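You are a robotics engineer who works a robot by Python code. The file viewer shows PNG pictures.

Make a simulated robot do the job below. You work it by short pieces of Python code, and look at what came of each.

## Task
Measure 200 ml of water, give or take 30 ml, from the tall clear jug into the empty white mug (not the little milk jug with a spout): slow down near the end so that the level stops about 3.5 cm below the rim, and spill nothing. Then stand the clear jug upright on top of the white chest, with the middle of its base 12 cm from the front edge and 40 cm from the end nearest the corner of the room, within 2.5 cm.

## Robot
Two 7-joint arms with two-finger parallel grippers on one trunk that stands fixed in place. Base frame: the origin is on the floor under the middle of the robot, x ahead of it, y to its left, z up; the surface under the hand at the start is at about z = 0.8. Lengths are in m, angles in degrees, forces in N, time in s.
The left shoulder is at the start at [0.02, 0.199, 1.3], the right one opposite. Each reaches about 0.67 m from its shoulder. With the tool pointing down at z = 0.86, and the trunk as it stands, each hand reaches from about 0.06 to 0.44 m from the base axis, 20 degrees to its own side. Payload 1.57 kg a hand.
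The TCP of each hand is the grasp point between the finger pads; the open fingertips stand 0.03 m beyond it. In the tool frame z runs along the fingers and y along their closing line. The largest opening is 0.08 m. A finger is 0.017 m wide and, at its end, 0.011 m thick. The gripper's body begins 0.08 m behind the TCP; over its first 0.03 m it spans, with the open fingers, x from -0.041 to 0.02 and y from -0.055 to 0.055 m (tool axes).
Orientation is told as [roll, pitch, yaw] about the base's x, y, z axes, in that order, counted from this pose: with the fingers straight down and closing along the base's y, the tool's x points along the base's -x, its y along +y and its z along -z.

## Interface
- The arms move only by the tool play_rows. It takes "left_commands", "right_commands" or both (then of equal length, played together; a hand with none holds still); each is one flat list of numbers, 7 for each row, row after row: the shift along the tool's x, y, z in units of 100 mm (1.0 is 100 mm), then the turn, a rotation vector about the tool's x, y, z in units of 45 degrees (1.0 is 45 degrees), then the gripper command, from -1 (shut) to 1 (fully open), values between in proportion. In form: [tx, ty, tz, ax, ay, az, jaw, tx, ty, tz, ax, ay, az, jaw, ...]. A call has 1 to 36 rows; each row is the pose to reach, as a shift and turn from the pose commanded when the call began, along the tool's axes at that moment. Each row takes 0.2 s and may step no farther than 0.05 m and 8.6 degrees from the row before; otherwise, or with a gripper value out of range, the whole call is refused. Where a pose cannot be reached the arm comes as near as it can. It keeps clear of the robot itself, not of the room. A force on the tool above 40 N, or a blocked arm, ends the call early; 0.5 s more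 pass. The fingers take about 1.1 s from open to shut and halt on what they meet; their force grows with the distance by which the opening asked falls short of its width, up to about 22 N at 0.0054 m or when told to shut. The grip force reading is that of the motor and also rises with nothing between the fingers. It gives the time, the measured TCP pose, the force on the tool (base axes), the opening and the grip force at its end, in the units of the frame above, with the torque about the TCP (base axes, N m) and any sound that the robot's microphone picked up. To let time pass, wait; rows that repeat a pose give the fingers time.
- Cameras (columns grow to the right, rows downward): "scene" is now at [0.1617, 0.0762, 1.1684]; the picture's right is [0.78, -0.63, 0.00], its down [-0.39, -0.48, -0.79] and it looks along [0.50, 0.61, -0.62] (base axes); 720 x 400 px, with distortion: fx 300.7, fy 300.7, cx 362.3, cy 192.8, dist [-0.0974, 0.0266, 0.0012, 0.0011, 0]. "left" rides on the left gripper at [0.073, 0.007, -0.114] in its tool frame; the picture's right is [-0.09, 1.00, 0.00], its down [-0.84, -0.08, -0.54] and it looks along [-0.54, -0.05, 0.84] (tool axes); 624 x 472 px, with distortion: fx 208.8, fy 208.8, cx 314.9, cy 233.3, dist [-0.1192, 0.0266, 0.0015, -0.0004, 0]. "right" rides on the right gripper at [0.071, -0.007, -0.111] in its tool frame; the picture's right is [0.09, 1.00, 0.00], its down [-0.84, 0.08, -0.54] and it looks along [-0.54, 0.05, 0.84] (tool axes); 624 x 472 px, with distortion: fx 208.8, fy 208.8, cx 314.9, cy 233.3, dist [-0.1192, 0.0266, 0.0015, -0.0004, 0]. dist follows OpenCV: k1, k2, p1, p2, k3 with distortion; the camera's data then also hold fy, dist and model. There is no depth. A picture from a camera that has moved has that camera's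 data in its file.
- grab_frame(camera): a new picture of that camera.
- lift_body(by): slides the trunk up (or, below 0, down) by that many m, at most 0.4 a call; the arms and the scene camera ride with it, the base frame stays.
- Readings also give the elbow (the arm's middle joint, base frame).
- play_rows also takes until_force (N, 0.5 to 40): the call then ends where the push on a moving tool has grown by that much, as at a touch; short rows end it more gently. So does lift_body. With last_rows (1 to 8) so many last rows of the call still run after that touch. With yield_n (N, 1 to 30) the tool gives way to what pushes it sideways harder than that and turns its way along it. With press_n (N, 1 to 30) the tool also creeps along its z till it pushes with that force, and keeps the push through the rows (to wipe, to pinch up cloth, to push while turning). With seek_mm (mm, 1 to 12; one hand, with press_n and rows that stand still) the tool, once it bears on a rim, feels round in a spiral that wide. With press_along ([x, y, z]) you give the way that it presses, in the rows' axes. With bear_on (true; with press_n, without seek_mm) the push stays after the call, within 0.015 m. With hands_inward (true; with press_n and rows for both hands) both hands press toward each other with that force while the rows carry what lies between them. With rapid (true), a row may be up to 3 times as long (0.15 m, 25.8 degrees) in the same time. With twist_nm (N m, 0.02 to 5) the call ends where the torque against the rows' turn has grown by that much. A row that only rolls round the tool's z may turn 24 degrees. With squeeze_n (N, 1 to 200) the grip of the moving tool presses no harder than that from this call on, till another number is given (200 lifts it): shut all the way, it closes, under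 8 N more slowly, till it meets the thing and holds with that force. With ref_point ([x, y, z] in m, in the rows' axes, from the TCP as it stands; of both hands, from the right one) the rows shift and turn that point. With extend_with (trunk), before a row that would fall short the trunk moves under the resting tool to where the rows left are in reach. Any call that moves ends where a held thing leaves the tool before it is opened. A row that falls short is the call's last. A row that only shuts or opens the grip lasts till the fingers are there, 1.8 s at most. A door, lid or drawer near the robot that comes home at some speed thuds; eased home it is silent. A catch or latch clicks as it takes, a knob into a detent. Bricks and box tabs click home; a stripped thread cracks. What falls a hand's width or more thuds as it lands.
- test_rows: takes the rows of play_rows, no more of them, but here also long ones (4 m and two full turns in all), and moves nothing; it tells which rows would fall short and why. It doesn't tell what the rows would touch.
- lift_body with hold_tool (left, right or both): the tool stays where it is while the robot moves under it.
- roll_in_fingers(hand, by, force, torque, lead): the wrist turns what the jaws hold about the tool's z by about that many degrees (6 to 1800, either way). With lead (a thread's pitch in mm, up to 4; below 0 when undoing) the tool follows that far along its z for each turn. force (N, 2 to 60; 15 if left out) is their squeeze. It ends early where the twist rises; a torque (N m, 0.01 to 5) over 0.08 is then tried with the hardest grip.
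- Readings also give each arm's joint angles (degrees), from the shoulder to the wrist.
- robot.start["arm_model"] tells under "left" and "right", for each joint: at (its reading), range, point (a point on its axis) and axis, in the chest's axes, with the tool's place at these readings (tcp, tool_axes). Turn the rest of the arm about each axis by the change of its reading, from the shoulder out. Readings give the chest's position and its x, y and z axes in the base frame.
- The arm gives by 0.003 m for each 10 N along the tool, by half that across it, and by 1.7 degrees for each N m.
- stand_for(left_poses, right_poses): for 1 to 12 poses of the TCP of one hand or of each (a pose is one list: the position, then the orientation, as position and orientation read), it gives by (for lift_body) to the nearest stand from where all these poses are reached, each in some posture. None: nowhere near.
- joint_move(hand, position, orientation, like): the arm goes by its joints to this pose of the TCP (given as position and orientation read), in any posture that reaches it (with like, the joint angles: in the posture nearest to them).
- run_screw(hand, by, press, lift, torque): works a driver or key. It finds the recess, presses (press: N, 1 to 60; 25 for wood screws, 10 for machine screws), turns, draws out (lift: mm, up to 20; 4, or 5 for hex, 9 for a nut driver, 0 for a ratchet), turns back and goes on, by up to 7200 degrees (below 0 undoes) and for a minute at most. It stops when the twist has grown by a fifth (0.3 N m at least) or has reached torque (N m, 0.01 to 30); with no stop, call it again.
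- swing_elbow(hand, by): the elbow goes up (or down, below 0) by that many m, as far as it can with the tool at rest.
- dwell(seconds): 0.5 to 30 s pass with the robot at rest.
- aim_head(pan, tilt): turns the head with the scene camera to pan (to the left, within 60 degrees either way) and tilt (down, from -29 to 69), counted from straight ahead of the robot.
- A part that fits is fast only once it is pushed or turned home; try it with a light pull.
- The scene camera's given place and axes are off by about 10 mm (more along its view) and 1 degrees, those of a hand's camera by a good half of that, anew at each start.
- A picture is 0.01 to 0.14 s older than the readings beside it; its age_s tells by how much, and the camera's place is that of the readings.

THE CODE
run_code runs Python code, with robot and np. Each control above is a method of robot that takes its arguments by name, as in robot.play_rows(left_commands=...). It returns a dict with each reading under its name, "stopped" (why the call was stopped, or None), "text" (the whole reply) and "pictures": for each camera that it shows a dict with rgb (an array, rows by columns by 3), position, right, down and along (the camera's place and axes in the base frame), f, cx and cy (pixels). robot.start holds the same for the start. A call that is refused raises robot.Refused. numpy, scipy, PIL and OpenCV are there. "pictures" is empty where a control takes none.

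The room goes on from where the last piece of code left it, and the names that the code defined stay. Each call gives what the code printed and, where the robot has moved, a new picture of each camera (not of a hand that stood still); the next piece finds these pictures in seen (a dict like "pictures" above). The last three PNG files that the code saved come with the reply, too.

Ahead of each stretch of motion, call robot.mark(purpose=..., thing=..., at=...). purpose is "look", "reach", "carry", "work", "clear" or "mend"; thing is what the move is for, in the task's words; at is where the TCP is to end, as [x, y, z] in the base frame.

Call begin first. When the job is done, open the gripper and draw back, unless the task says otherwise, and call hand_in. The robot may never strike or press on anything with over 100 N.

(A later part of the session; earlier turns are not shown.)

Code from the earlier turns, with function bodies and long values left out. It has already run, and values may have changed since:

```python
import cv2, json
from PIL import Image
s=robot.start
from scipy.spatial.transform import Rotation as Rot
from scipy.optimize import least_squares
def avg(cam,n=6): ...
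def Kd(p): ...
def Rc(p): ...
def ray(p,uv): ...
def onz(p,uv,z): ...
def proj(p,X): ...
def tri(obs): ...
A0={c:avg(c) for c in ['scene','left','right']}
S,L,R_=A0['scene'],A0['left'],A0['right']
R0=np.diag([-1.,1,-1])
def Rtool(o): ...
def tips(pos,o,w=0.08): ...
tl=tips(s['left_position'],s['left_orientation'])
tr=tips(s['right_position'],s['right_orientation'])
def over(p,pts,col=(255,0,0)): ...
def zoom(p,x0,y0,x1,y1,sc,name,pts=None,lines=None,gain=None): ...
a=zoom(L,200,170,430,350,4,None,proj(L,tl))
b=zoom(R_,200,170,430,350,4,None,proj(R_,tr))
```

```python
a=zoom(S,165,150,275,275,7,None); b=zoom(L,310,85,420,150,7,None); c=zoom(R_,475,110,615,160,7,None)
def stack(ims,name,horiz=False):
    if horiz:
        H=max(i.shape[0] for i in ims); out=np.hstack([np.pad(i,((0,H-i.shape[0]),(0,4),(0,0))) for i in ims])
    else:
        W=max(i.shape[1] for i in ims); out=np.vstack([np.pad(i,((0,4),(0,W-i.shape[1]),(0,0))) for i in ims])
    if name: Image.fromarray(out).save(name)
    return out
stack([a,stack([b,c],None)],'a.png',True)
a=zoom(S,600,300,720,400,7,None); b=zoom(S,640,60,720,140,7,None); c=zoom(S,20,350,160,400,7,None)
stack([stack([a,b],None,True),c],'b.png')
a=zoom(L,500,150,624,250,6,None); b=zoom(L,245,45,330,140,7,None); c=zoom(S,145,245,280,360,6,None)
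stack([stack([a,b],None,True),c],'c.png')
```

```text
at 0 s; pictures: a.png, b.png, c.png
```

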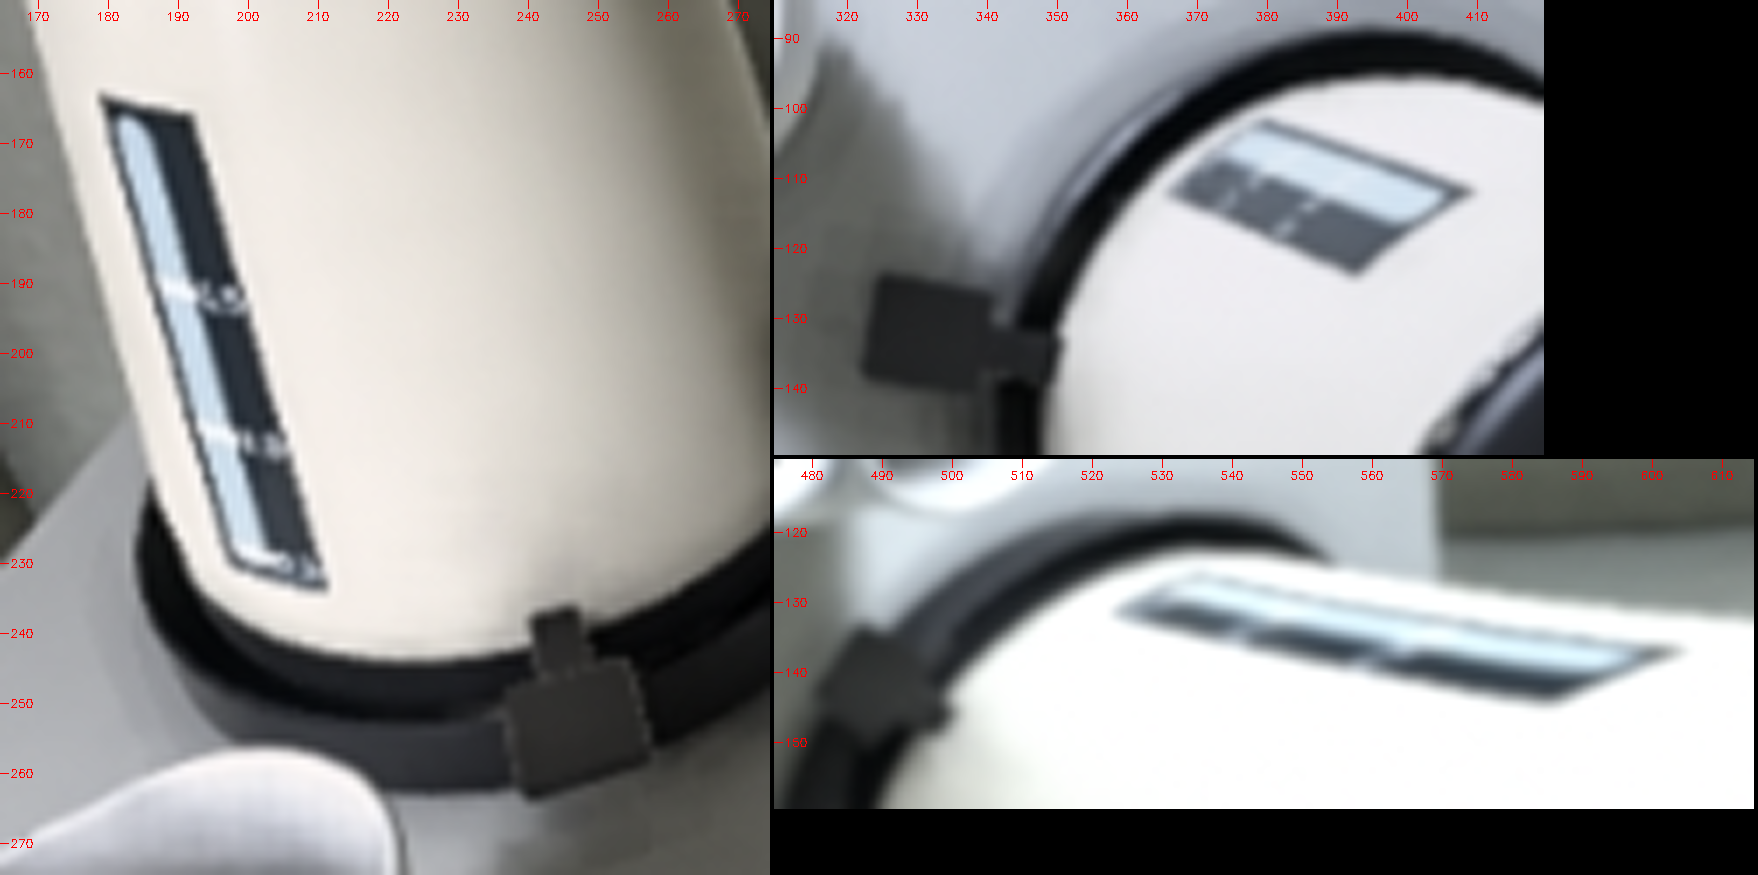

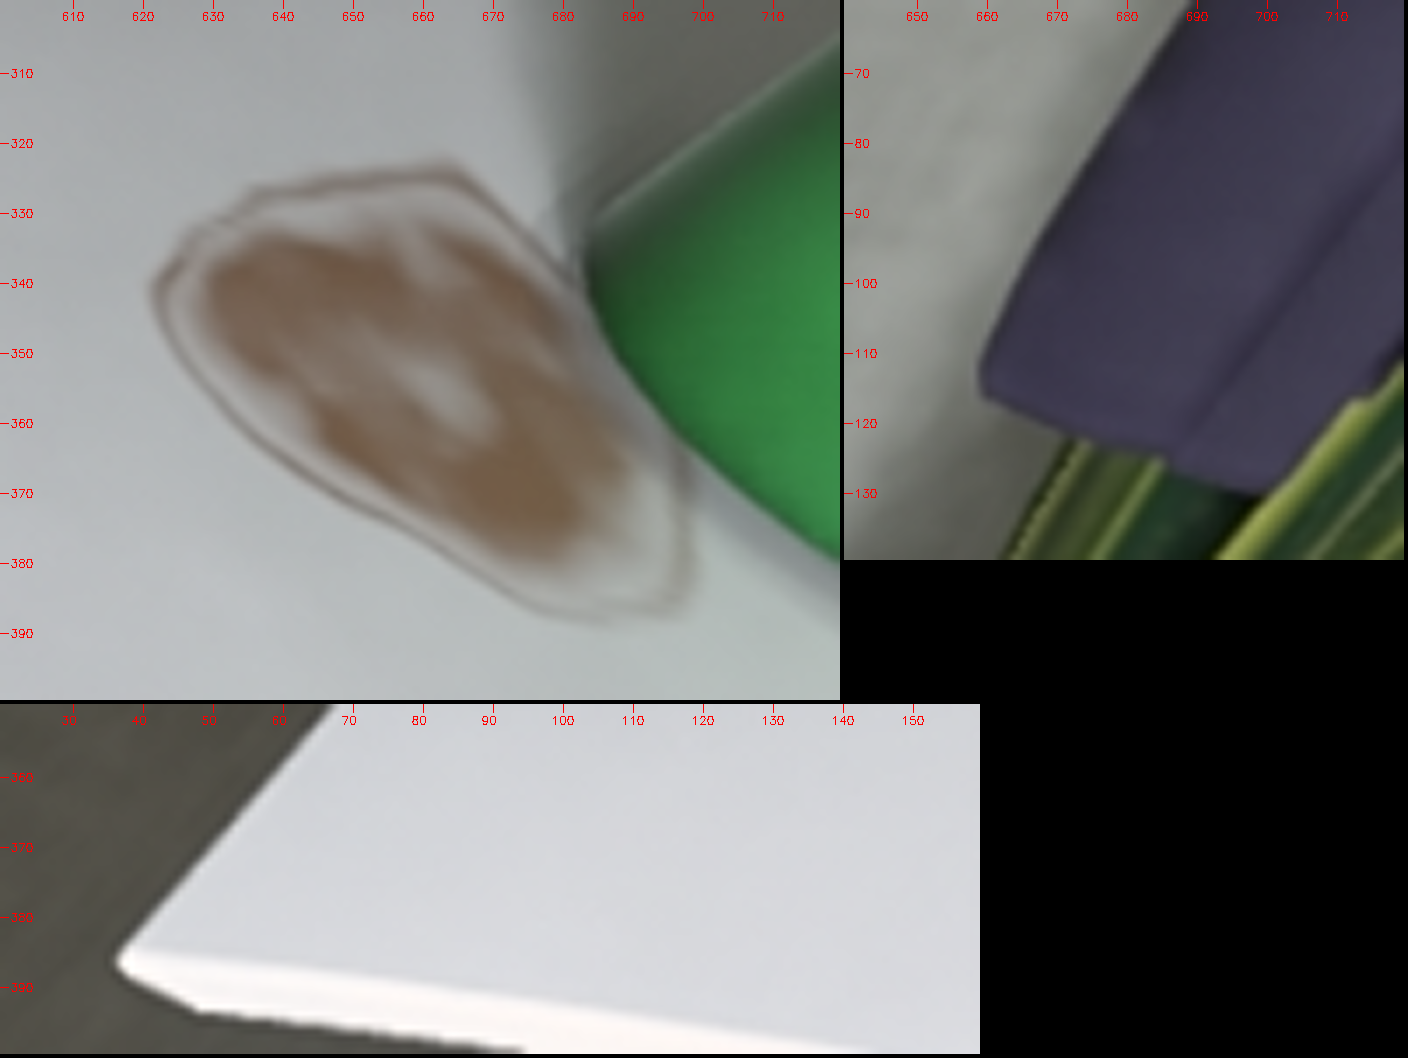

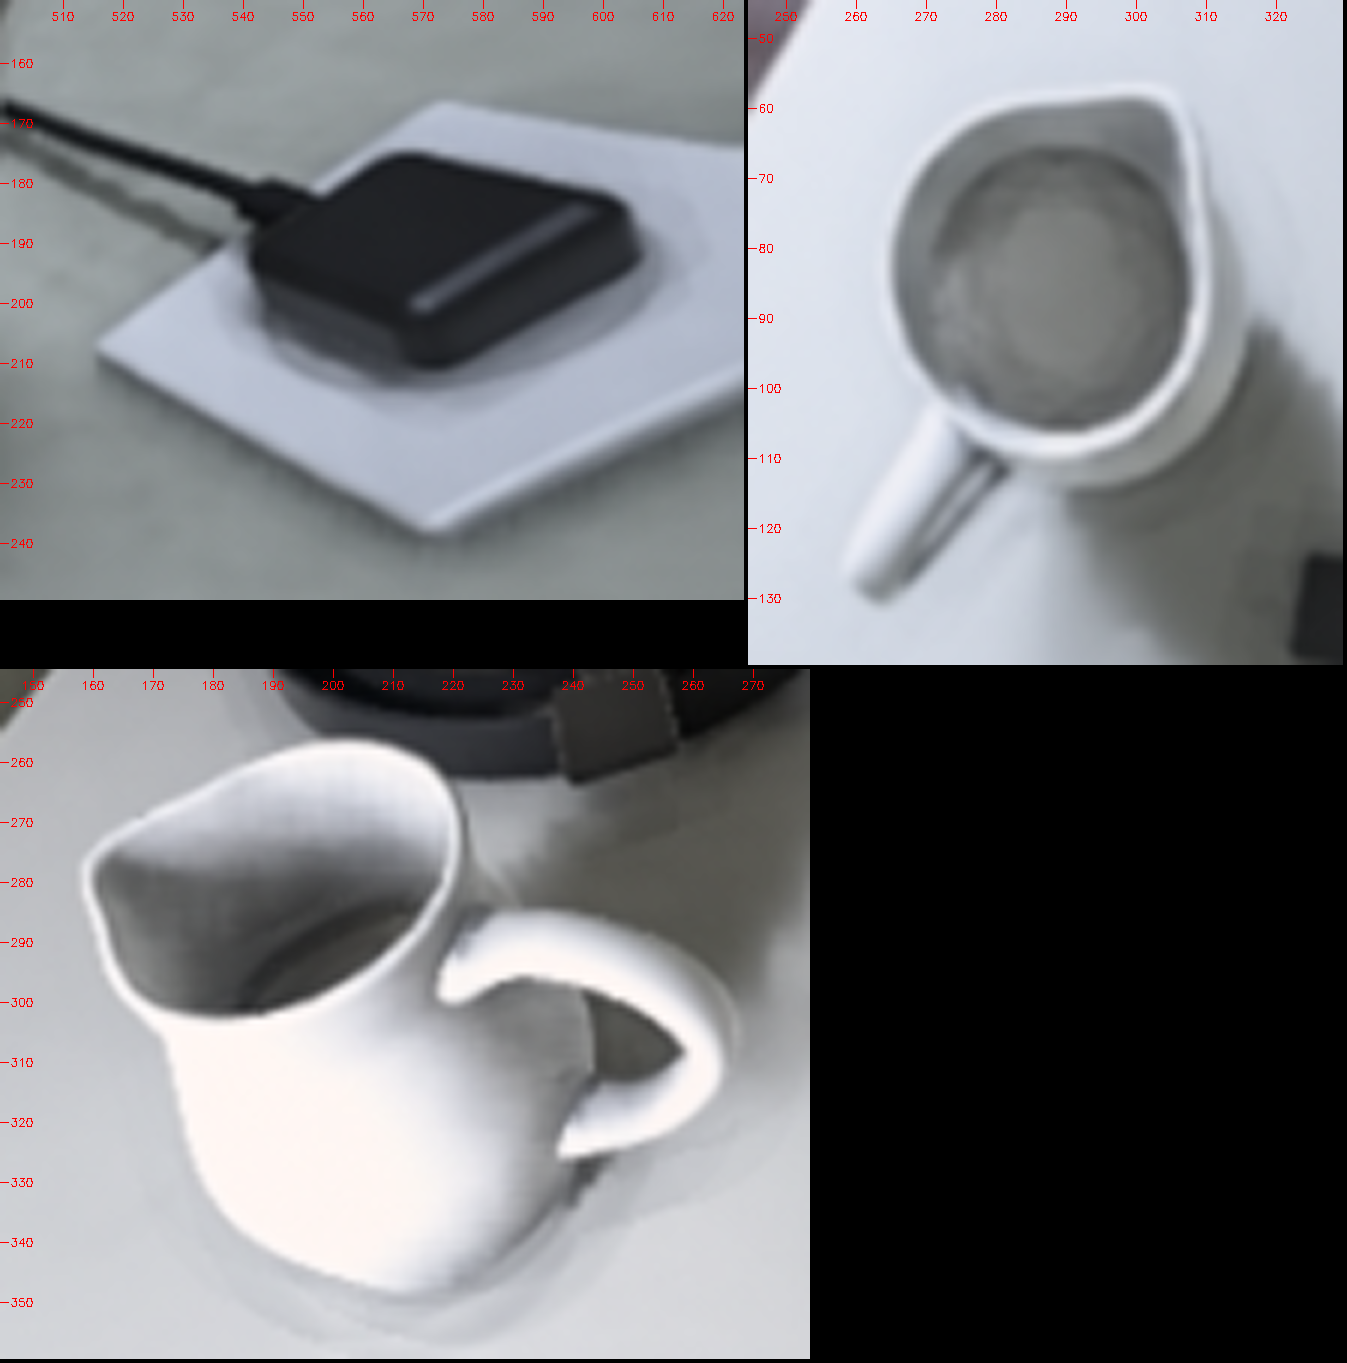

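```python
from scipy.ndimage import map_coordinates, gaussian_filter
def edge(p,pts,n=8,w=4,sign=0):
    g=gaussian_filter(p['rgb'].astype(float).mean(2),0.6)
    pts=np.array(pts,float); out=[]
    for a,b in zip(pts[:-1],pts[1:]):
        t=(b-a)/np.linalg.norm(b-a); nn=np.array([-t[1],t[0]])
        for u in (np.arange(n)+0.5)/n:
            c=a+(b-a)*u; ss=np.arange(-w,w+0.01,0.1)
            prof=np.mean([map_coordinates(g,[(c[1]+k*t[1]+ss*nn[1]),(c[0]+k*t[0]+ss*nn[0])],order=3,mode='nearest') for k in(-1,0,1)],0)
            d=np.gradient(prof); d=np.abs(d) if sign==0 else d*sign
            out.append(c+ss[np.argmax(d)]*nn)
    return np.array(out)
E={}
E['front']=[('L',edge(L,[(277,3),(240,68),(195,150),(160,228),(121,330)],4,5)),('S',edge(S,[(45,385),(135,397.5)],6,2.5))]
E['end']=[('L',edge(L,[(386,3),(415,43),(448,93)],5,4)),('S',edge(S,[(42,381),(110,300),(166,230)],5,4)),('R',edge(R_,[(571,3),(568,60),(569,118)],5,4))]
E['corner']=[('L',edge(L,[(446,83),(530,71),(620,49)],5,5)),('S',edge(S,[(64,3),(112,105),(166,219)],5,4)),('R',edge(R_,[(573,121),(620,119)],4,3))]
C={'S':S,'L':L,'R':R_}
ims=[]
for c in 'SLR':
    pts=np.vstack([q for k in E for cc,q in E[k] if cc==c])
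    zoom(C[c],0,0,C[c]['rgb'].shape[1],C[c]['rgb'].shape[0],2,f'e{c}.png',pts)
```

```text
at 0 s; pictures: eS.png, eL.png, eR.png
```

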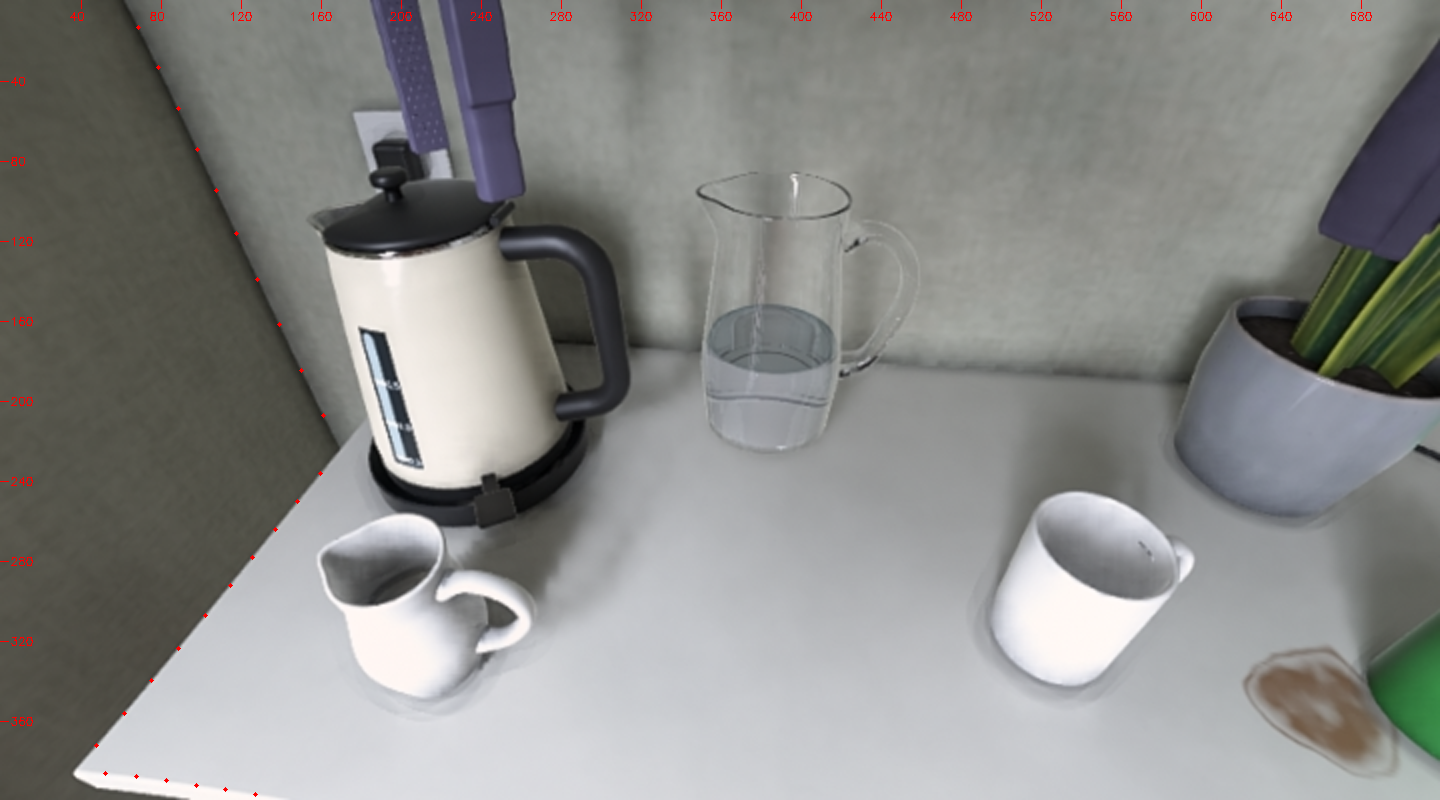

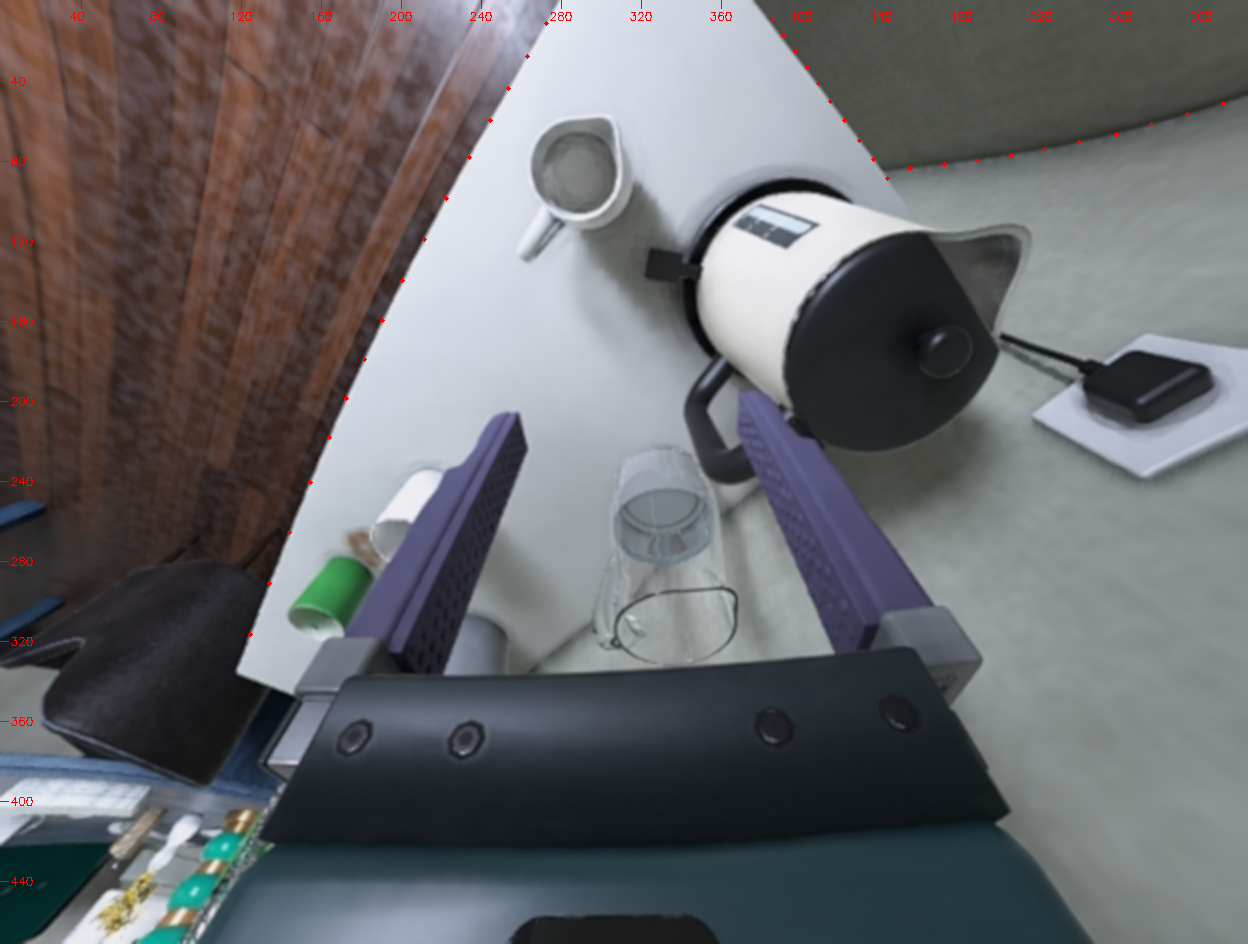

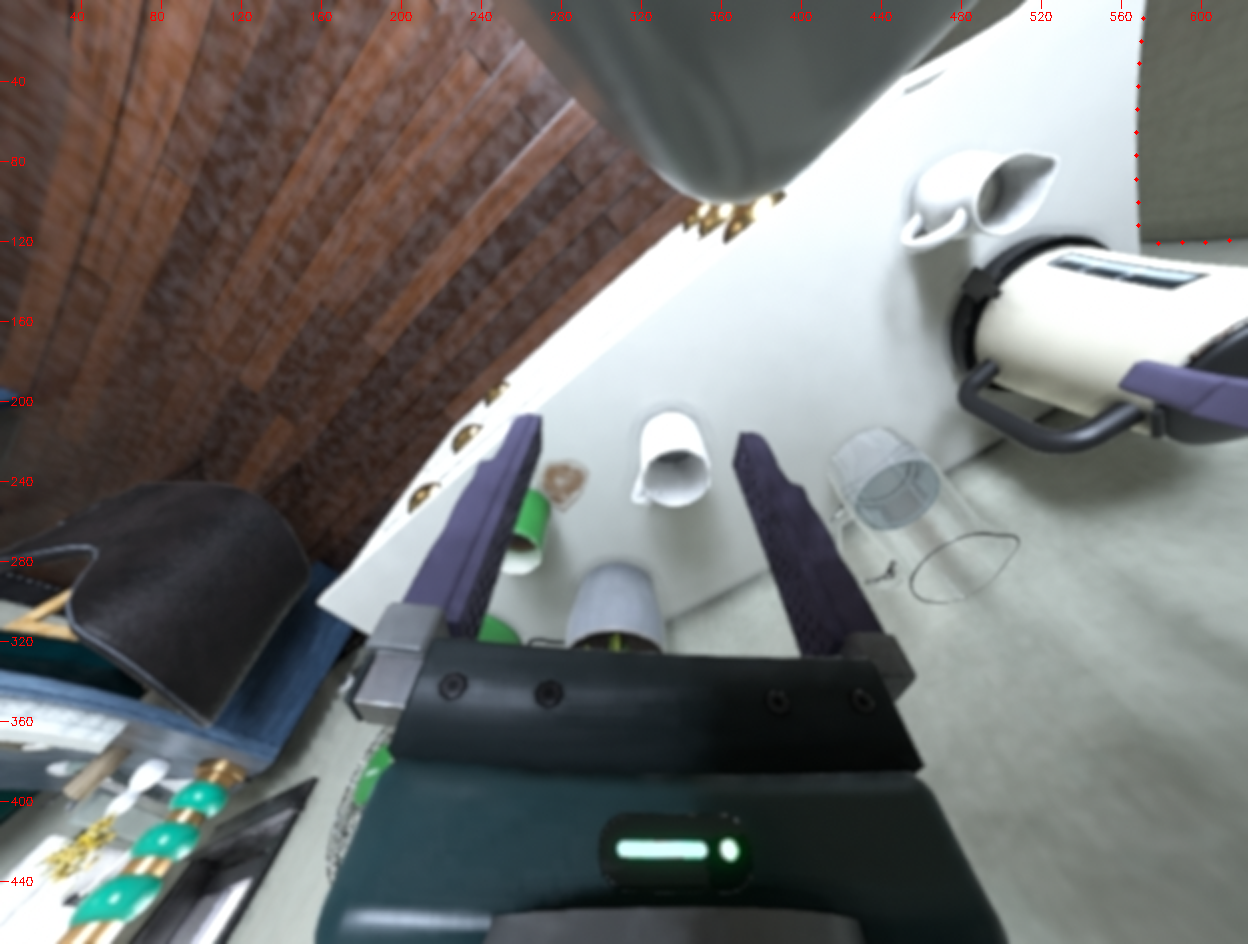

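```python
E['front'].append(('R',edge(R_,[(166,297),(200,267)],4,3)))
def corr(p,d):
    q=dict(p); R=Rc(p); Rn=R@Rot.from_rotvec(d[3:6]).as_matrix()
    q['position']=np.array(p['position'])+R@d[:3]; q['right'],q['down'],q['along']=Rn[:,0],Rn[:,1],Rn[:,2]; return q
TP={
 'g1':{'S':(178.7,163),'L':(409.8,112),'R':(605.5,136.8)},
 'g2':{'S':(192,165.8),'L':(392.7,124.2),'R':(585.5,144.6)},
 'g3':{'S':(211.6,234),'L':(365.5,112),'R':(522.5,131.4)},
 'g4':{'S':(197.5,230.7),'L':(379.5,101.3),'R':(535,125)},
 'sw':{'S':(247,253.5),'L':(331.3,132),'R':(488.5,141.8)},
 'sw2':{'S':(243.6,236.3),'L':(350.3,135.5),'R':(499.3,145)},
 'spout':{'S':(348.3,95.7),'R':(508.8,269.5),'L':(366,295.8)},
 'milk':{'S':(159.2,278),'R':(528.5,79.8),'L':(304.5,58.3)},
 'knob':{'S':(193.5,87),'L':(472.5,175.5)},
 'stain':{'S':(663,356),'R':(279.7,240),'L':(182,273)},
 'stain2':{'S':(664.5,324.5),'R':(281.5,255)},
 'farc':{'L':(117.8,336),'R':(158,301)},
 'water':{'S':(385,168.5),'R':(448.3,247),'L':(331.5,262.5)},
}
WT={'water':0.4,'sw':0.6,'sw2':0.6,'knob':0.6,'stain':0.7,'stain2':0.7}
hp={'L':(np.array(s['left_position']),Rtool(s['left_orientation'])),'R':(np.array(s['right_position']),Rtool(s['right_orientation']))}
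# finger corner obs: cam, hand, sx, sy, outer, uv
FO=[('L','L',1,-1,0,(258.8,205.8)),('L','L',-1,-1,0,(263.3,224)),('L','L',1,1,0,(369,196)),('L','L',-1,1,0,(368.3,215)),
    ('R','R',1,-1,0,(270.5,207)),('R','R',-1,-1,0,(270.5,224)),('R','R',1,1,0,(369.8,215.5)),('R','R',-1,1,0,(365.8,232)),
    ('S','L',1,-1,1,(244.5,101)),('S','L',-1,-1,1,(262.3,96.8)),('S','L',1,-1,0,(238.3,98)),('S','L',1,1,0,(208,76.5)),('S','L',-1,1,0,(223,73.6)),
    ('R','L',1,-1,1,(570,179.8)),('R','L',-1,-1,1,(558.5,192.8)),
    ('S','R',-1,1,1,(658.3,116)),('S','R',1,1,1,(686.5,126)),('S','R',1,1,0,(700,130.5))]
SC={'L':[(177,368),(233,369.5),(386.5,363),(449.5,356)],'R':[(226.5,343),(274.5,346.5),(389,350.3),(431.5,350)]}
names=list(TP)
X0=np.array([tri([(C[c],uv) for c,uv in TP[n].items()])[0] for n in names])
def linedist(p,uv,A,d):
    r=ray(p,uv); n=np.cross(A-p['position'],d); n/=np.linalg.norm(n); return (r@n)*p['f']
def unpack(x):
    D={c:x[i*6:i*6+6] for i,c in enumerate('SLR')}
    return D,x[18:22],x[22:24],x[24:28],x[28:31],x[31:].reshape(-1,3)
def res(x,verbose=False):
    D,ch,wc,sc,fg,X=unpack(x); Q={c:corr(C[c],D[c]) for c in C}; r=[]
    def add(n,v):
        r.extend(np.ravel(v)); 
        if verbose: print(n,np.round(np.ravel(v),1))
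    add('prior',np.r_[D['S'][:3]/[.01,.01,.015],D['S'][3:]/.017,D['L'][:3]/[.006,.006,.009],D['L'][3:]/.011,D['R'][:3]/[.006,.006,.009],D['R'][3:]/.011])
    for n,Xi in zip(names,X):
        add(n,[(proj(Q[c],Xi)[0]-uv)*WT.get(n,1)/0.7 for c,uv in TP[n].items()])
    A=np.array([ch[0],ch[1],ch[2]]); u=np.array([np.cos(ch[3]),np.sin(ch[3]),0]); v=np.array([-u[1],u[0],0])
    for c,q in E['front']: add('front'+c,linedist(Q[c],q,A,u)/(1 if c=='L' else 1.5))
    for c,q in E['end']: add('end'+c,linedist(Q[c],q,A,v)/1)
    for c,q in E['corner']: add('cor'+c,linedist(Q[c],q,np.r_[wc,1],np.array([0,0,1.]))/1)
    add('onplane',[(X[names.index(n)][2]-ch[2])/0.001 for n in('stain','stain2','farc')]+[(X[names.index('farc')]-A)@v/0.002])
    for c,h,sx,sy,o,uv in FO:
        P=hp[h][0]+hp[h][1]@np.array([sx*fg[0],sy*(0.04+fg[2]+o*fg[1]),0.03])
        add('f'+c+h,(proj(Q[c],P)[0]-uv)/(1.2 if not(c=='S' and h=='R') else 3))
    add('fg',(fg-[0.008,0.01,0])/[0.001,0.0015,0.001])
    for c in 'LR':
        P=np.array([[sc[0],y,sc[1]] for y in(-sc[2],-sc[3],sc[3],sc[2])])
        add('scr'+c,(proj(Q[c],hp[c][0]+P@hp[c][1].T)-SC[c])/1.5)
    return np.array(r)
x0=np.r_[np.zeros(18),0.0,0.45,0.8,-0.8,0.2,0.9,0.02,-0.085,0.04,0.02,0.008,0.01,0,X0.ravel()]
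sol=least_squares(res,x0,loss='soft_l1',x_scale=0.01)
res(sol.x,True)
D,ch,wc,sc,fg,X=unpack(sol.x)
print({c:(D[c][:3],np.degrees(D[c][3:])) for c in D}); print(ch,np.degrees(ch[3]),wc,sc,fg)
for n,Xi in zip(names,X): print(n,Xi)
cov=np.linalg.inv(sol.jac.T@sol.jac); print(np.sqrt(np.diag(cov))[:31])
```

```text
prior [ 0.7  0.6  0.4  0.5  1.3 -0.1  0.  -0.1  0.6 -0.3  0.3  0.1 -0.6 -0.8
 -1.8  0.3  0.   0. ]
g1 [ 0.3  0.3 -0.1  0.   0.3  0. ]
g2 [ 0.2  0.1 -0.  -0.2  0.2  0.2]
g3 [-0.2 -0.2 -0.  -0.2 -0.4  0.2]
g4 [-0.1 -0.  -0.1 -0.4 -0.1  0.6]
sw [ 0.  -0.1  0.1  0.4 -0.1 -0.9]
sw2 [-0.5  0.8 -0.1  0.3  0.4  1.6]
spout [ 0.3 -0.8 -0.2 -0.2  0.1 -0.6]
milk [ 1.  -0.6 -0.4 -0.9  0.  -0.8]
knob [-0.3  0.2 -0.   0.3]
stain [-0.3  0.  -0.7  0.2 -0.4  0.2]
stain2 [-0.1  0.1 -0.   0.3]
farc [-0.2 -0.4 -0.1  0.2]
water [-0.2  0.4  0.2 -0.  -0.   0.6]
frontL [ 0.1  0.1  0.1  0.1  0.1  0.2  0.1  0.1  0.2  0.2  0.1 -0.   0.2  0.1
  0.1  0.1]
frontS [-0.1 -0.2 -0.2 -0.2 -0.2 -0.3]
frontR [ 0.2  0.1 -0.5 -0.5]
endL [-0.7 -0.6 -0.5 -0.4 -0.2  0.   0.3  0.2  0.1  0.2]
endS [0.1 0.1 0.1 0.1 0.1 0.1 0.2 0.1 0.1 0.1]
endR [ 0.2  0.2  0.1  0.1  0.1  0.1  0.   0.1 -0.1 -0.1]
corL [-0.1 -0.1  0.   0.1 -0.1 -0.   0.  -0.  -0.   0. ]
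corS [ 0.3  0.2  0.2  0.   0.1  0.  -0.1 -0.2 -0.3 -0.4]
corR [ 0.1 -0.   0.1 -0.1]
onplane [-0.   0.   0.   0.2]
fLL [-0.1  0. ]
fLL [-0.  -0.1]
fLL [0.2 0.4]
fLL [0.  0.4]
fRR [0.1 0.2]
fRR [0.4 0. ]
fRR [0.1 0. ]
fRR [ 0.  -0.4]
fSL [-1.3  0.5]
fSL [-0.7  0.1]
fSL [0.4 0.5]
fSL [0.2 0.2]
fSL [ 0.7 -0.1]
fRL [-0.5 -0.3]
fRL [ 0.4 -0.1]
fSR [ 4.3 -1.6]
fSR [-8.  -0.9]
fSR [0.4 1.2]
fg [-0.1 -0.7  0.8]
scrL [-0.   0.  -0.1 -0.2  0.1 -0.   0.1  0.1]
scrR [-0.  -0.3  0.1  0.  -0.1  0.2 -0.2  0.2]
{'S': (array([0.007 , 0.0061, 0.0054]), array([ 0.5294,  1.2948, -0.1081])), 'L': (array([ 0.0002, -0.0004,  0.0054]), array([-0.1863,  0.2084,  0.053 ])), 'R': (array([-0.0038, -0.0049, -0.0165]), array([0.2058, 0.0266, 0.0015]))}
[-0.0352  0.3876  0.7999 -0.786 ] -45.033052473360726 [0.1399 0.8493] [ 0.0179 -0.0878  0.0341  0.0187] [0.0079 0.0089 0.0008]
g1 [0.1936 0.4653 0.9598]
g2 [0.2055 0.4465 0.9601]
g3 [0.1962 0.4387 0.8513]
g4 [0.1817 0.4609 0.8494]
sw [0.2249 0.3845 0.8376]
sw2 [0.2324 0.4156 0.8401]
spout [0.4318 0.415  1.0072]
milk [0.1247 0.3527 0.898 ]
knob [0.244  0.4997 1.0384]
stain [ 0.5489 -0.0566  0.7999]
stain2 [ 0.6021 -0.0494  0.8   ]
farc [ 0.8767 -0.5249  0.7999]
water [0.4712 0.369  0.8849]
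[0.0015 0.001  0.0008 0.0039 0.0042 0.0033 0.0005 0.0007 0.0011 0.0041
 0.0033 0.0035 0.0006 0.0009 0.0012 0.0044 0.0026 0.0023 0.0019 0.002
 0.0025 0.0037 0.0036 0.0473 0.0027 0.0016 0.0015 0.0009 0.0003 0.0013
 0.0004]
at 0 s; pictures: none, as the robot has not moved
```

```python
DC={'scene':D['S'].copy(),'left':D['L'].copy(),'right':D['R'].copy()}
Q={c:corr(C[c],D[c]) for c in C}
CH=np.array([ch[0],ch[1],0.8]); U=np.array([np.cos(ch[3]),np.sin(ch[3]),0]); V=np.array([-U[1],U[0],0]); Z=np.array([0,0,1.])
TGT=CH+0.40*U+0.12*V; print('target',TGT)
def zp(x0,y0,sc,pts): return np.array([((a/sc)-0.5+x0,(b/sc)-0.5+y0) for a,b in pts])
def fitcirc(obs,x0,fixz=None):
    def r(x):
        z=x[2] if fixz is None else fixz
        return np.concatenate([np.linalg.norm(onz(p,uv,z)[:,:2]-x[:2],axis=1)-x[3] for p,uv in obs])*1000
    so=least_squares(r,x0); return so.x,np.round(so.fun,1)
rimS=zp(330,70,6,[(280,226),(350,235),(440,236),(520,223),(560,205),(572,180),(555,148),(510,121),(440,102),(290,98)])
rimR=zp(400,200,8,[(650,548),(560,592),(490,650),(445,720),(455,775),(500,804),(580,812),(660,790),(740,745)])
rimL=zp(280,210,8,[(350,706),(280,742),(232,795),(223,850),(270,928),(350,967),(450,982),(560,958),(650,910),(692,862)])
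print('rim',fitcirc([(Q['S'],rimS),(Q['R'],rimR),(Q['L'],rimL)],[0.47,0.37,1.0,0.04]))
wS=zp(330,70,6,[(141,600),(170,548),(240,505),(330,493),(420,508),(490,552),(528,615),(505,668),(430,695),(350,700),(250,684),(175,650)])
wR=zp(400,200,8,[(220,425),(250,355),(330,280),(440,243),(520,260),(560,330),(535,415),(460,485),(350,520),(270,503)])
wL=zp(280,210,8,[(214,410),(250,338),(330,289),(440,272),(540,293),(603,350),(615,430),(580,510),(480,570),(400,578),(290,548),(230,485)])
print('water',fitcirc([(Q['S'],wS),(Q['R'],wR),(Q['L'],wL)],[0.47,0.37,0.88,0.04]))
mS=zp(480,230,8,[(465,125),(600,155),(720,215),(820,300),(868,400),(872,470),(835,535),(720,566),(590,548),(460,478),(350,380),(297,270),(315,185),(380,140)])
mR=zp(250,195,8,[(700,468),(790,440),(840,380),(846,320),(800,255),(725,235),(640,253),(580,305),(567,370),(610,435)])
mL=zp(110,215,7,[(620,311),(550,328),(524,375),(545,428),(580,460)])
print('mug',fitcirc([(Q['S'],mS),(Q['R'],mR),(Q['L'],mL)],[0.47,0.1,0.89,0.04]))
bS=zp(330,70,6,[(150,850),(190,900),(260,928),(340,936),(420,922),(470,895),(495,860)])
print('jug base',fitcirc([(Q['S'],bS),(Q['R'],zp(400,200,8,[(130,225),(190,155),(260,118),(330,108),(390,135)])),(Q['L'],zp(280,210,8,[(265,150),(330,112),(410,100),(480,112),(530,145)]))],[0.47,0.37,0.8,0.04],0.802))
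print('mug base',fitcirc([(Q['S'],zp(480,230,8,[(125,660),(170,770),(260,850),(380,897),(470,905),(550,868)])),(Q['R'],zp(250,195,8,[(570,170),(610,110),(685,85),(750,105),(790,160)]))],[0.47,0.1,0.8,0.04],0.803))
```

```text
target [0.3324 0.1894 0.8   ]
rim (array([0.474 , 0.3698, 1.0094, 0.0492]), array([-0.2, -0.7, -0.2,  0.4,  0.8, -0.4, -0.6,  0.6,  1.1, -0.4, -0.1,
       -0.4,  0.2,  1.7,  0.6, -0.3,  1. ,  1.2,  0.9,  0.9,  0.6,  0. ,
       -1.1, -1.4, -1. ,  0.4, -1.7, -1.4, -0.5]))
water (array([0.4726, 0.3694, 0.8865, 0.0533]), array([ 0.9, -2.3, -0.1,  1.5,  1.4, -1.8,  0.5,  2.8,  0. , -2. , -2.1,
        0.1,  2.2,  0.2, -0.7, -1. , -1. , -0.5,  1.6,  2.2,  1. , -0. ,
        0.6,  1.7,  1. ,  0.8,  1.8,  0.9, -1.7, -1.4, -1.3, -2.1, -1.8,
       -1.5]))
mug (array([0.4657, 0.0884, 0.8955, 0.0389]), array([-0.1, -0.9, -0.4,  0.6, -0.5, -0.4, -0.1, -0.7, -0.3, -1.1, -0.2,
        0.4,  0.4, -0.2,  0.8,  0. , -0.3,  0.2,  0.8, -0.1,  0. ,  1. ,
        0.9, -0.4,  0.6, -0.3,  0.1,  0.3,  0. ]))
jug base (array([ 0.4744,  0.3705, -0.2005,  0.0545]), array([-0.2,  0.4, -1.5, -2.2, -1.3,  0.2,  0.7,  0.7, -0.3, -0.3,  0.4,
       -0.5,  2. ,  1.5,  0.6,  0.5, -0.9]))
mug base (array([0.4636, 0.0876, 0.8   , 0.0367]), array([-0.1,  0.5, -0.3, -1.1, -0.2,  0.3,  0.1,  0.4,  0.6, -0. , -0.2]))
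at 0 s; pictures: none, as the robot has not moved
```

```python
JC=np.array([0.474,0.370,0.8]); MUG=np.array([0.465,0.0882,0.8955])
sp=X[names.index('spout')]; print('spout dir',np.degrees(np.arctan2(*(JC-sp)[[1,0]])),np.linalg.norm((sp-JC)[:2]))
def onplane(p,uv,A,n):
    d=ray(p,uv); t=((A-p['position'])@n)/(d@n); return p['position']+d*t[:,None]
hout=zp(330,70,6,[(575,250),(615,240),(670,252),(720,282),(758,330),(777,390),(777,450),(755,520),(715,580),(675,635),(630,675),(580,697),(545,708)])
hin=zp(330,70,6,[(556,336),(595,310),(635,295),(675,307),(710,345),(724,400),(718,465),(690,520),(650,580),(615,620),(590,633),(545,637)])
ims=[]
for ang in (-44,-47,-50):
    h=np.array([np.cos(np.radians(ang)),np.sin(np.radians(ang)),0]); n=np.cross(Z,h)
    Ho=onplane(Q['S'],hout,JC,n); Hi=onplane(Q['S'],hin,JC,n)
    if ang==-47:
        print(np.c_[(Ho-JC)@h,Ho[:,2]-0.8]); print(np.c_[(Hi-JC)@h,Hi[:,2]-0.8])
    ims.append(zoom(L,285,255,340,335,8,None,lines=[proj(Q['L'],Ho),proj(Q['L'],Hi)],gain=(100,210)))
ims.append(zoom(L,285,255,340,335,8,None,gain=(100,210)))
stack(ims,'a.png',True)
zoom(R_,400,230,480,310,10,'b.png',lines=[proj(Q['R'],Ho),proj(Q['R'],Hi)],gain=(100,210))
zoom(S,335,75,470,235,7,'c.png',gain=(100,190))
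```

```text
spout dir -46.83722916689731 0.06163339742978497
[[0.0522 0.1902]
 [0.0615 0.1934]
 [0.0751 0.1914]
 [0.0884 0.1847]
 [0.1    0.1728]
 [0.1078 0.157 ]
 [0.1112 0.1401]
 [0.1097 0.1189]
 [0.1026 0.0992]
 [0.095  0.0803]
 [0.0849 0.0655]
 [0.072  0.0564]
 [0.0626 0.0515]]
[[0.0505 0.1671]
 [0.0592 0.1748]
 [0.0684 0.1796]
 [0.0787 0.1772]
 [0.089  0.1678]
 [0.0951 0.153 ]
 [0.097  0.1343]
 [0.0927 0.1172]
 [0.0853 0.0975]
 [0.0778 0.0836]
 [0.0716 0.0786]
 [0.0594 0.076 ]]
at 0 s; pictures: a.png, b.png, c.png
```

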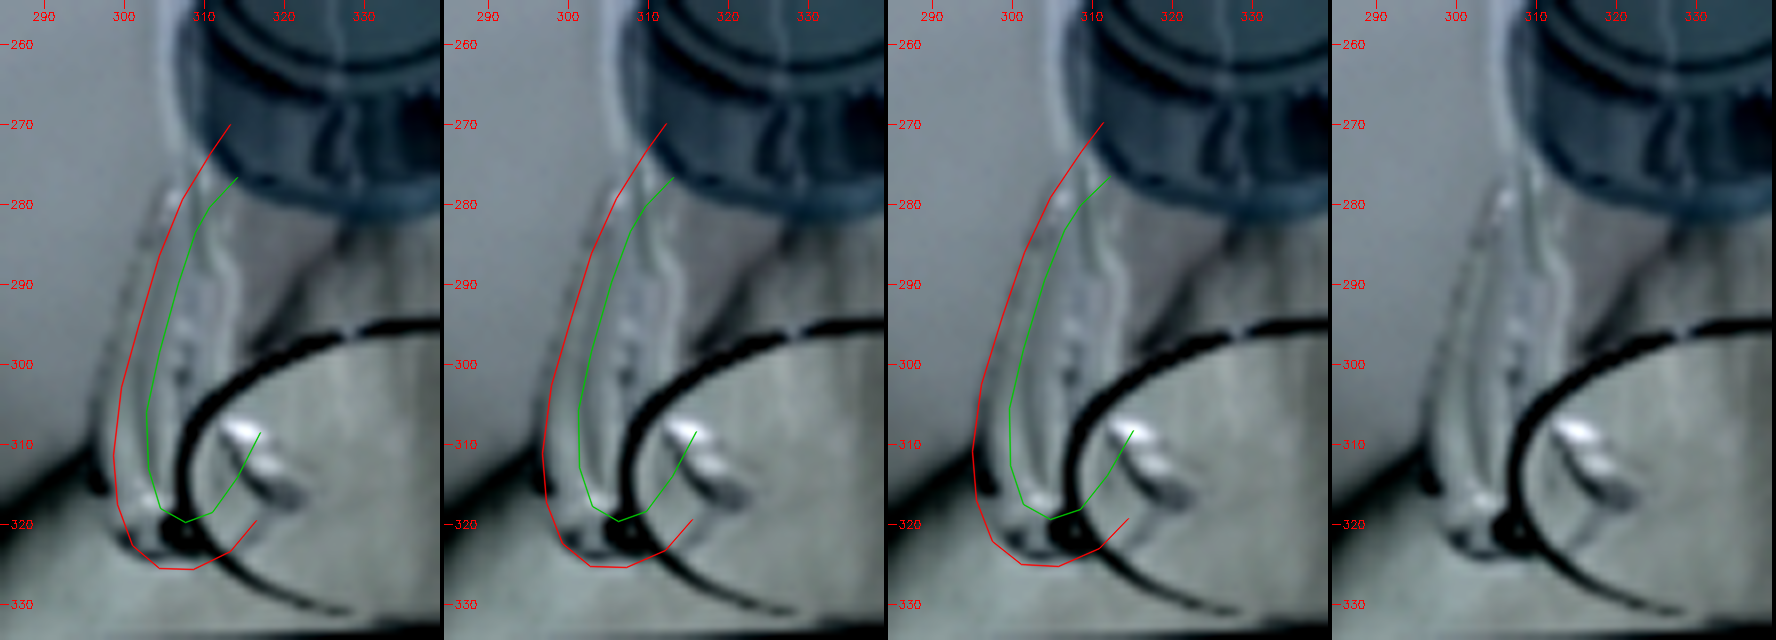

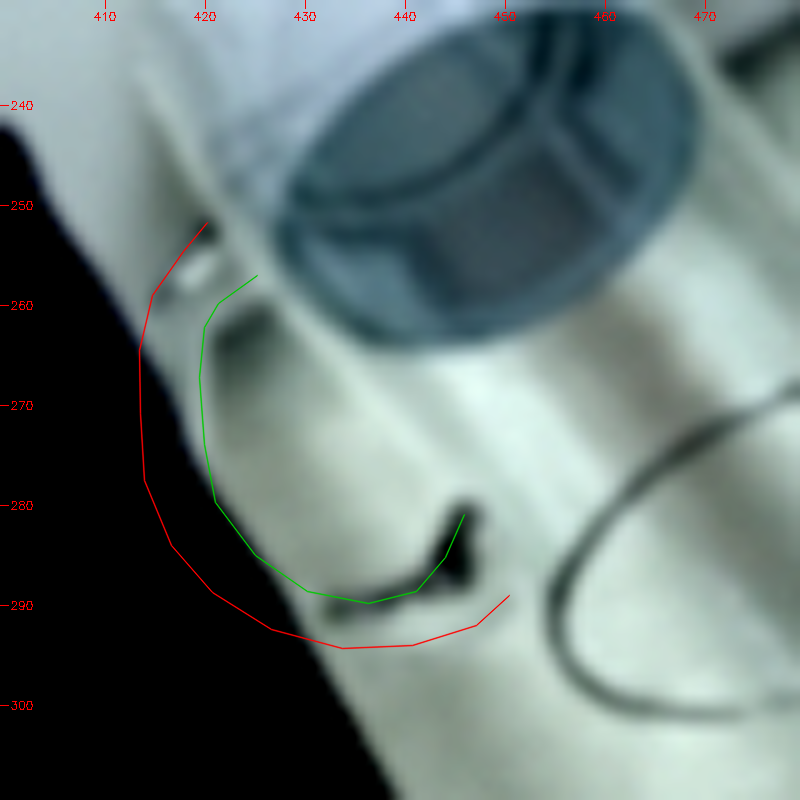

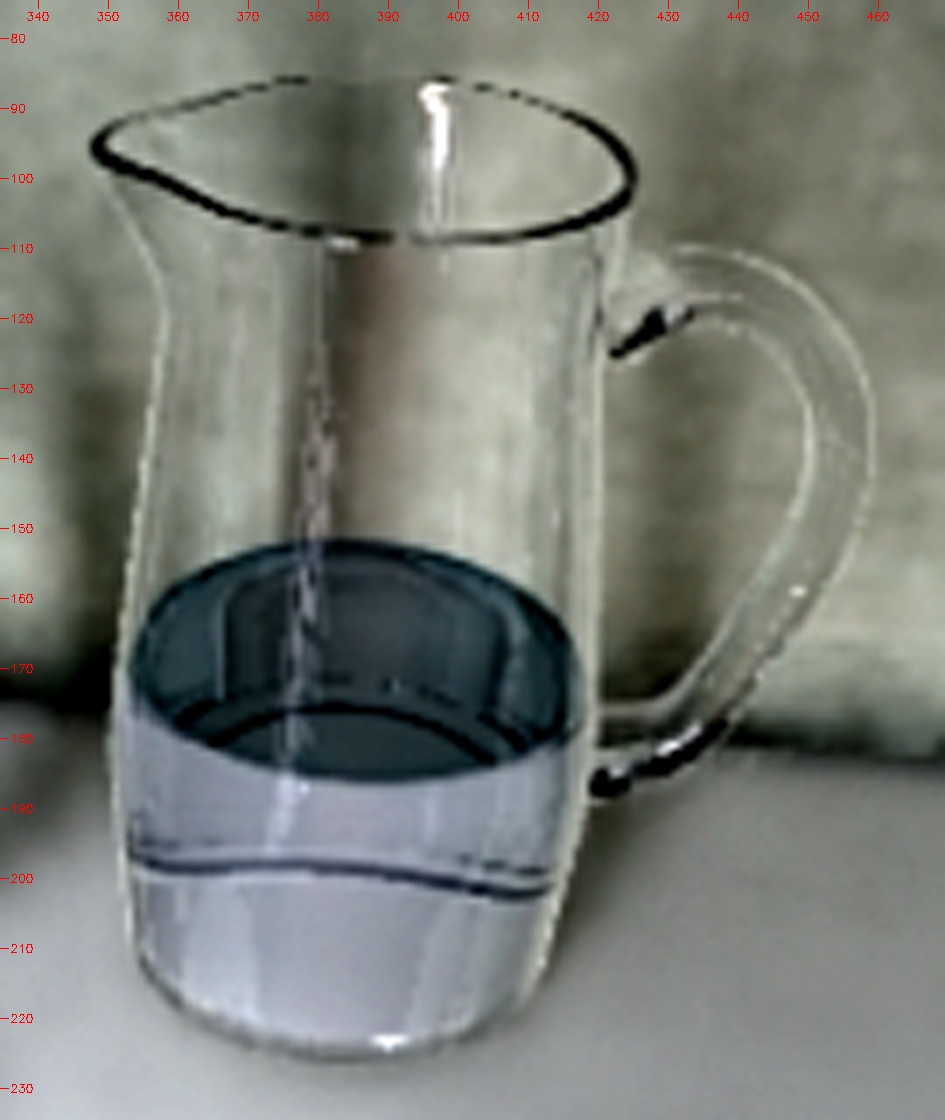

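```python
HD=np.radians(-46.5); h0=np.array([np.cos(HD),np.sin(HD),0]); n0=np.cross(Z,h0)
def prof(p,uv,c=JC):
    d=ray(p,uv); o=p['position']-c
    t=-(o[:2]@d[:,:2].T)/np.sum(d[:,:2]**2,1); P=o+d*t[:,None]
    return np.c_[np.linalg.norm(P[:,:2],axis=1),P[:,2]]
sl=zp(335,75,7,[(112,190),(140,230),(163,285),(165,320),(158,400),(143,500),(126,600),(114,690),(113,780),(120,870),(135,960)])
sr=zp(335,75,7,[(630,210),(620,260),(606,340),(602,430),(603,520),(602,620),(597,700),(585,800),(570,880),(547,965)])
print(prof(Q['S'],sl)); print(prof(Q['S'],sr))
def uvz(P): P=np.array(P); return np.array([(P-CH)@U,(P-CH)@V,P[2]])
print('jug',uvz(JC),'mug',uvz(MUG))
print('kettle knob',X[names.index('knob')])
print('kettle handle top outer',tri([(Q['S'],(300,127)),(Q['L'],(360,236)),(Q['R'],(541,218))]))
print('kettle handle low outer',tri([(Q['S'],(308,197)),(Q['L'],(346,203)),(Q['R'],(483,197))]))
print('milk handle',tri([(Q['S'],(266,306)),(Q['L'],(261,129)),(Q['R'],(452,121))]))
print('milk rim',tri([(Q['S'],(192,279)),(Q['L'],(287,84)),(Q['R'],(505,97))]))
print('pot base',fitcirc([(Q['S'],np.array([(587,220),(595,237),(620,253),(645,259),(665,253)]))],[0.7,0.1,0.8,0.06],0.802))
print('pot rim near',tri([(Q['S'],(690,197)),(Q['R'],(307,314))]))
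print('green',tri([(Q['L'],(157.5,311.5)),(Q['R'],(259,276))]))
print('back edge',[uvz(q) for q in onz(Q['S'],[(330,175),(470,184),(570,191)],0.8)])
# finger length from left camera
for uv in [(200.5,325),(208,300),(435,311)]:
    sy=-1 if uv[0]<300 else 1
    P=onplane(Q['L'],[uv],hp['L'][0]+hp['L'][1]@np.array([0,sy*0.0408,0]),hp['L'][1][:,1])[0]
    print(uv,hp['L'][1].T@(P-hp['L'][0]))
zoom(L,120,190,500,430,3,'a.png')
```

```text
[[ 0.0581  0.2009]
 [ 0.0523  0.1919]
 [ 0.0473  0.1793]
 [ 0.0468  0.1712]
 [ 0.0482  0.1522]
 [ 0.0515  0.1274]
 [ 0.0555  0.101 ]
 [ 0.0585  0.0759]
 [ 0.0589  0.0489]
 [ 0.0574  0.0199]
 [ 0.0536 -0.0114]]
[[ 0.0494  0.202 ]
 [ 0.0488  0.191 ]
 [ 0.0482  0.1729]
 [ 0.05    0.1519]
 [ 0.053   0.1301]
 [ 0.0561  0.1045]
 [ 0.0578  0.0826]
 [ 0.0587  0.0533]
 [ 0.0582  0.0279]
 [ 0.0558 -0.0014]]
jug [0.3723 0.3478 0.8   ] mug [0.5653 0.1423 0.8955]
kettle knob [0.244  0.4997 1.0384]
kettle handle top outer (array([0.3284, 0.4025, 0.9977]), [array([-9.2, -4.5]), array([-1.1, -0.5]), array([-8.9,  2.6])])
kettle handle low outer (array([0.3395, 0.402 , 0.8726]), [array([-0.5, -1. ]), array([-0.1, -0.9]), array([-0.9,  0.5])])
milk handle (array([0.2042, 0.2733, 0.863 ]), [array([-0.2,  1.7]), array([-0.4, -0.9]), array([0.6, 1.5])])
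milk rim (array([0.1523, 0.3271, 0.8998]), [array([-0.2,  0.2]), array([0.1, 0.4]), array([ 0.2, -0.2])])
pot base (array([0.7605, 0.0408, 0.921 , 0.0623]), array([-1. ,  1.6,  0.2, -1.7,  1. ]))
pot rim near (array([0.6314, 0.0255, 0.9687]), [array([-5.5, -7.1]), array([-3.2, -2.5])])
green (array([ 0.5894, -0.0926,  0.9023]), [array([0. , 0.5]), array([-0. , -0.4])])
back edge [array([0.2573, 0.4407, 0.8   ]), array([0.5516, 0.4406, 0.8   ]), array([0.7648, 0.4401, 0.8   ])]
(200.5, 325) [ 0.0075 -0.0408 -0.0681]
(208, 300) [ 0.01   -0.0408 -0.0586]
(435, 311) [ 0.0099  0.0408 -0.0695]
at 0 s; pictures: a.png
```

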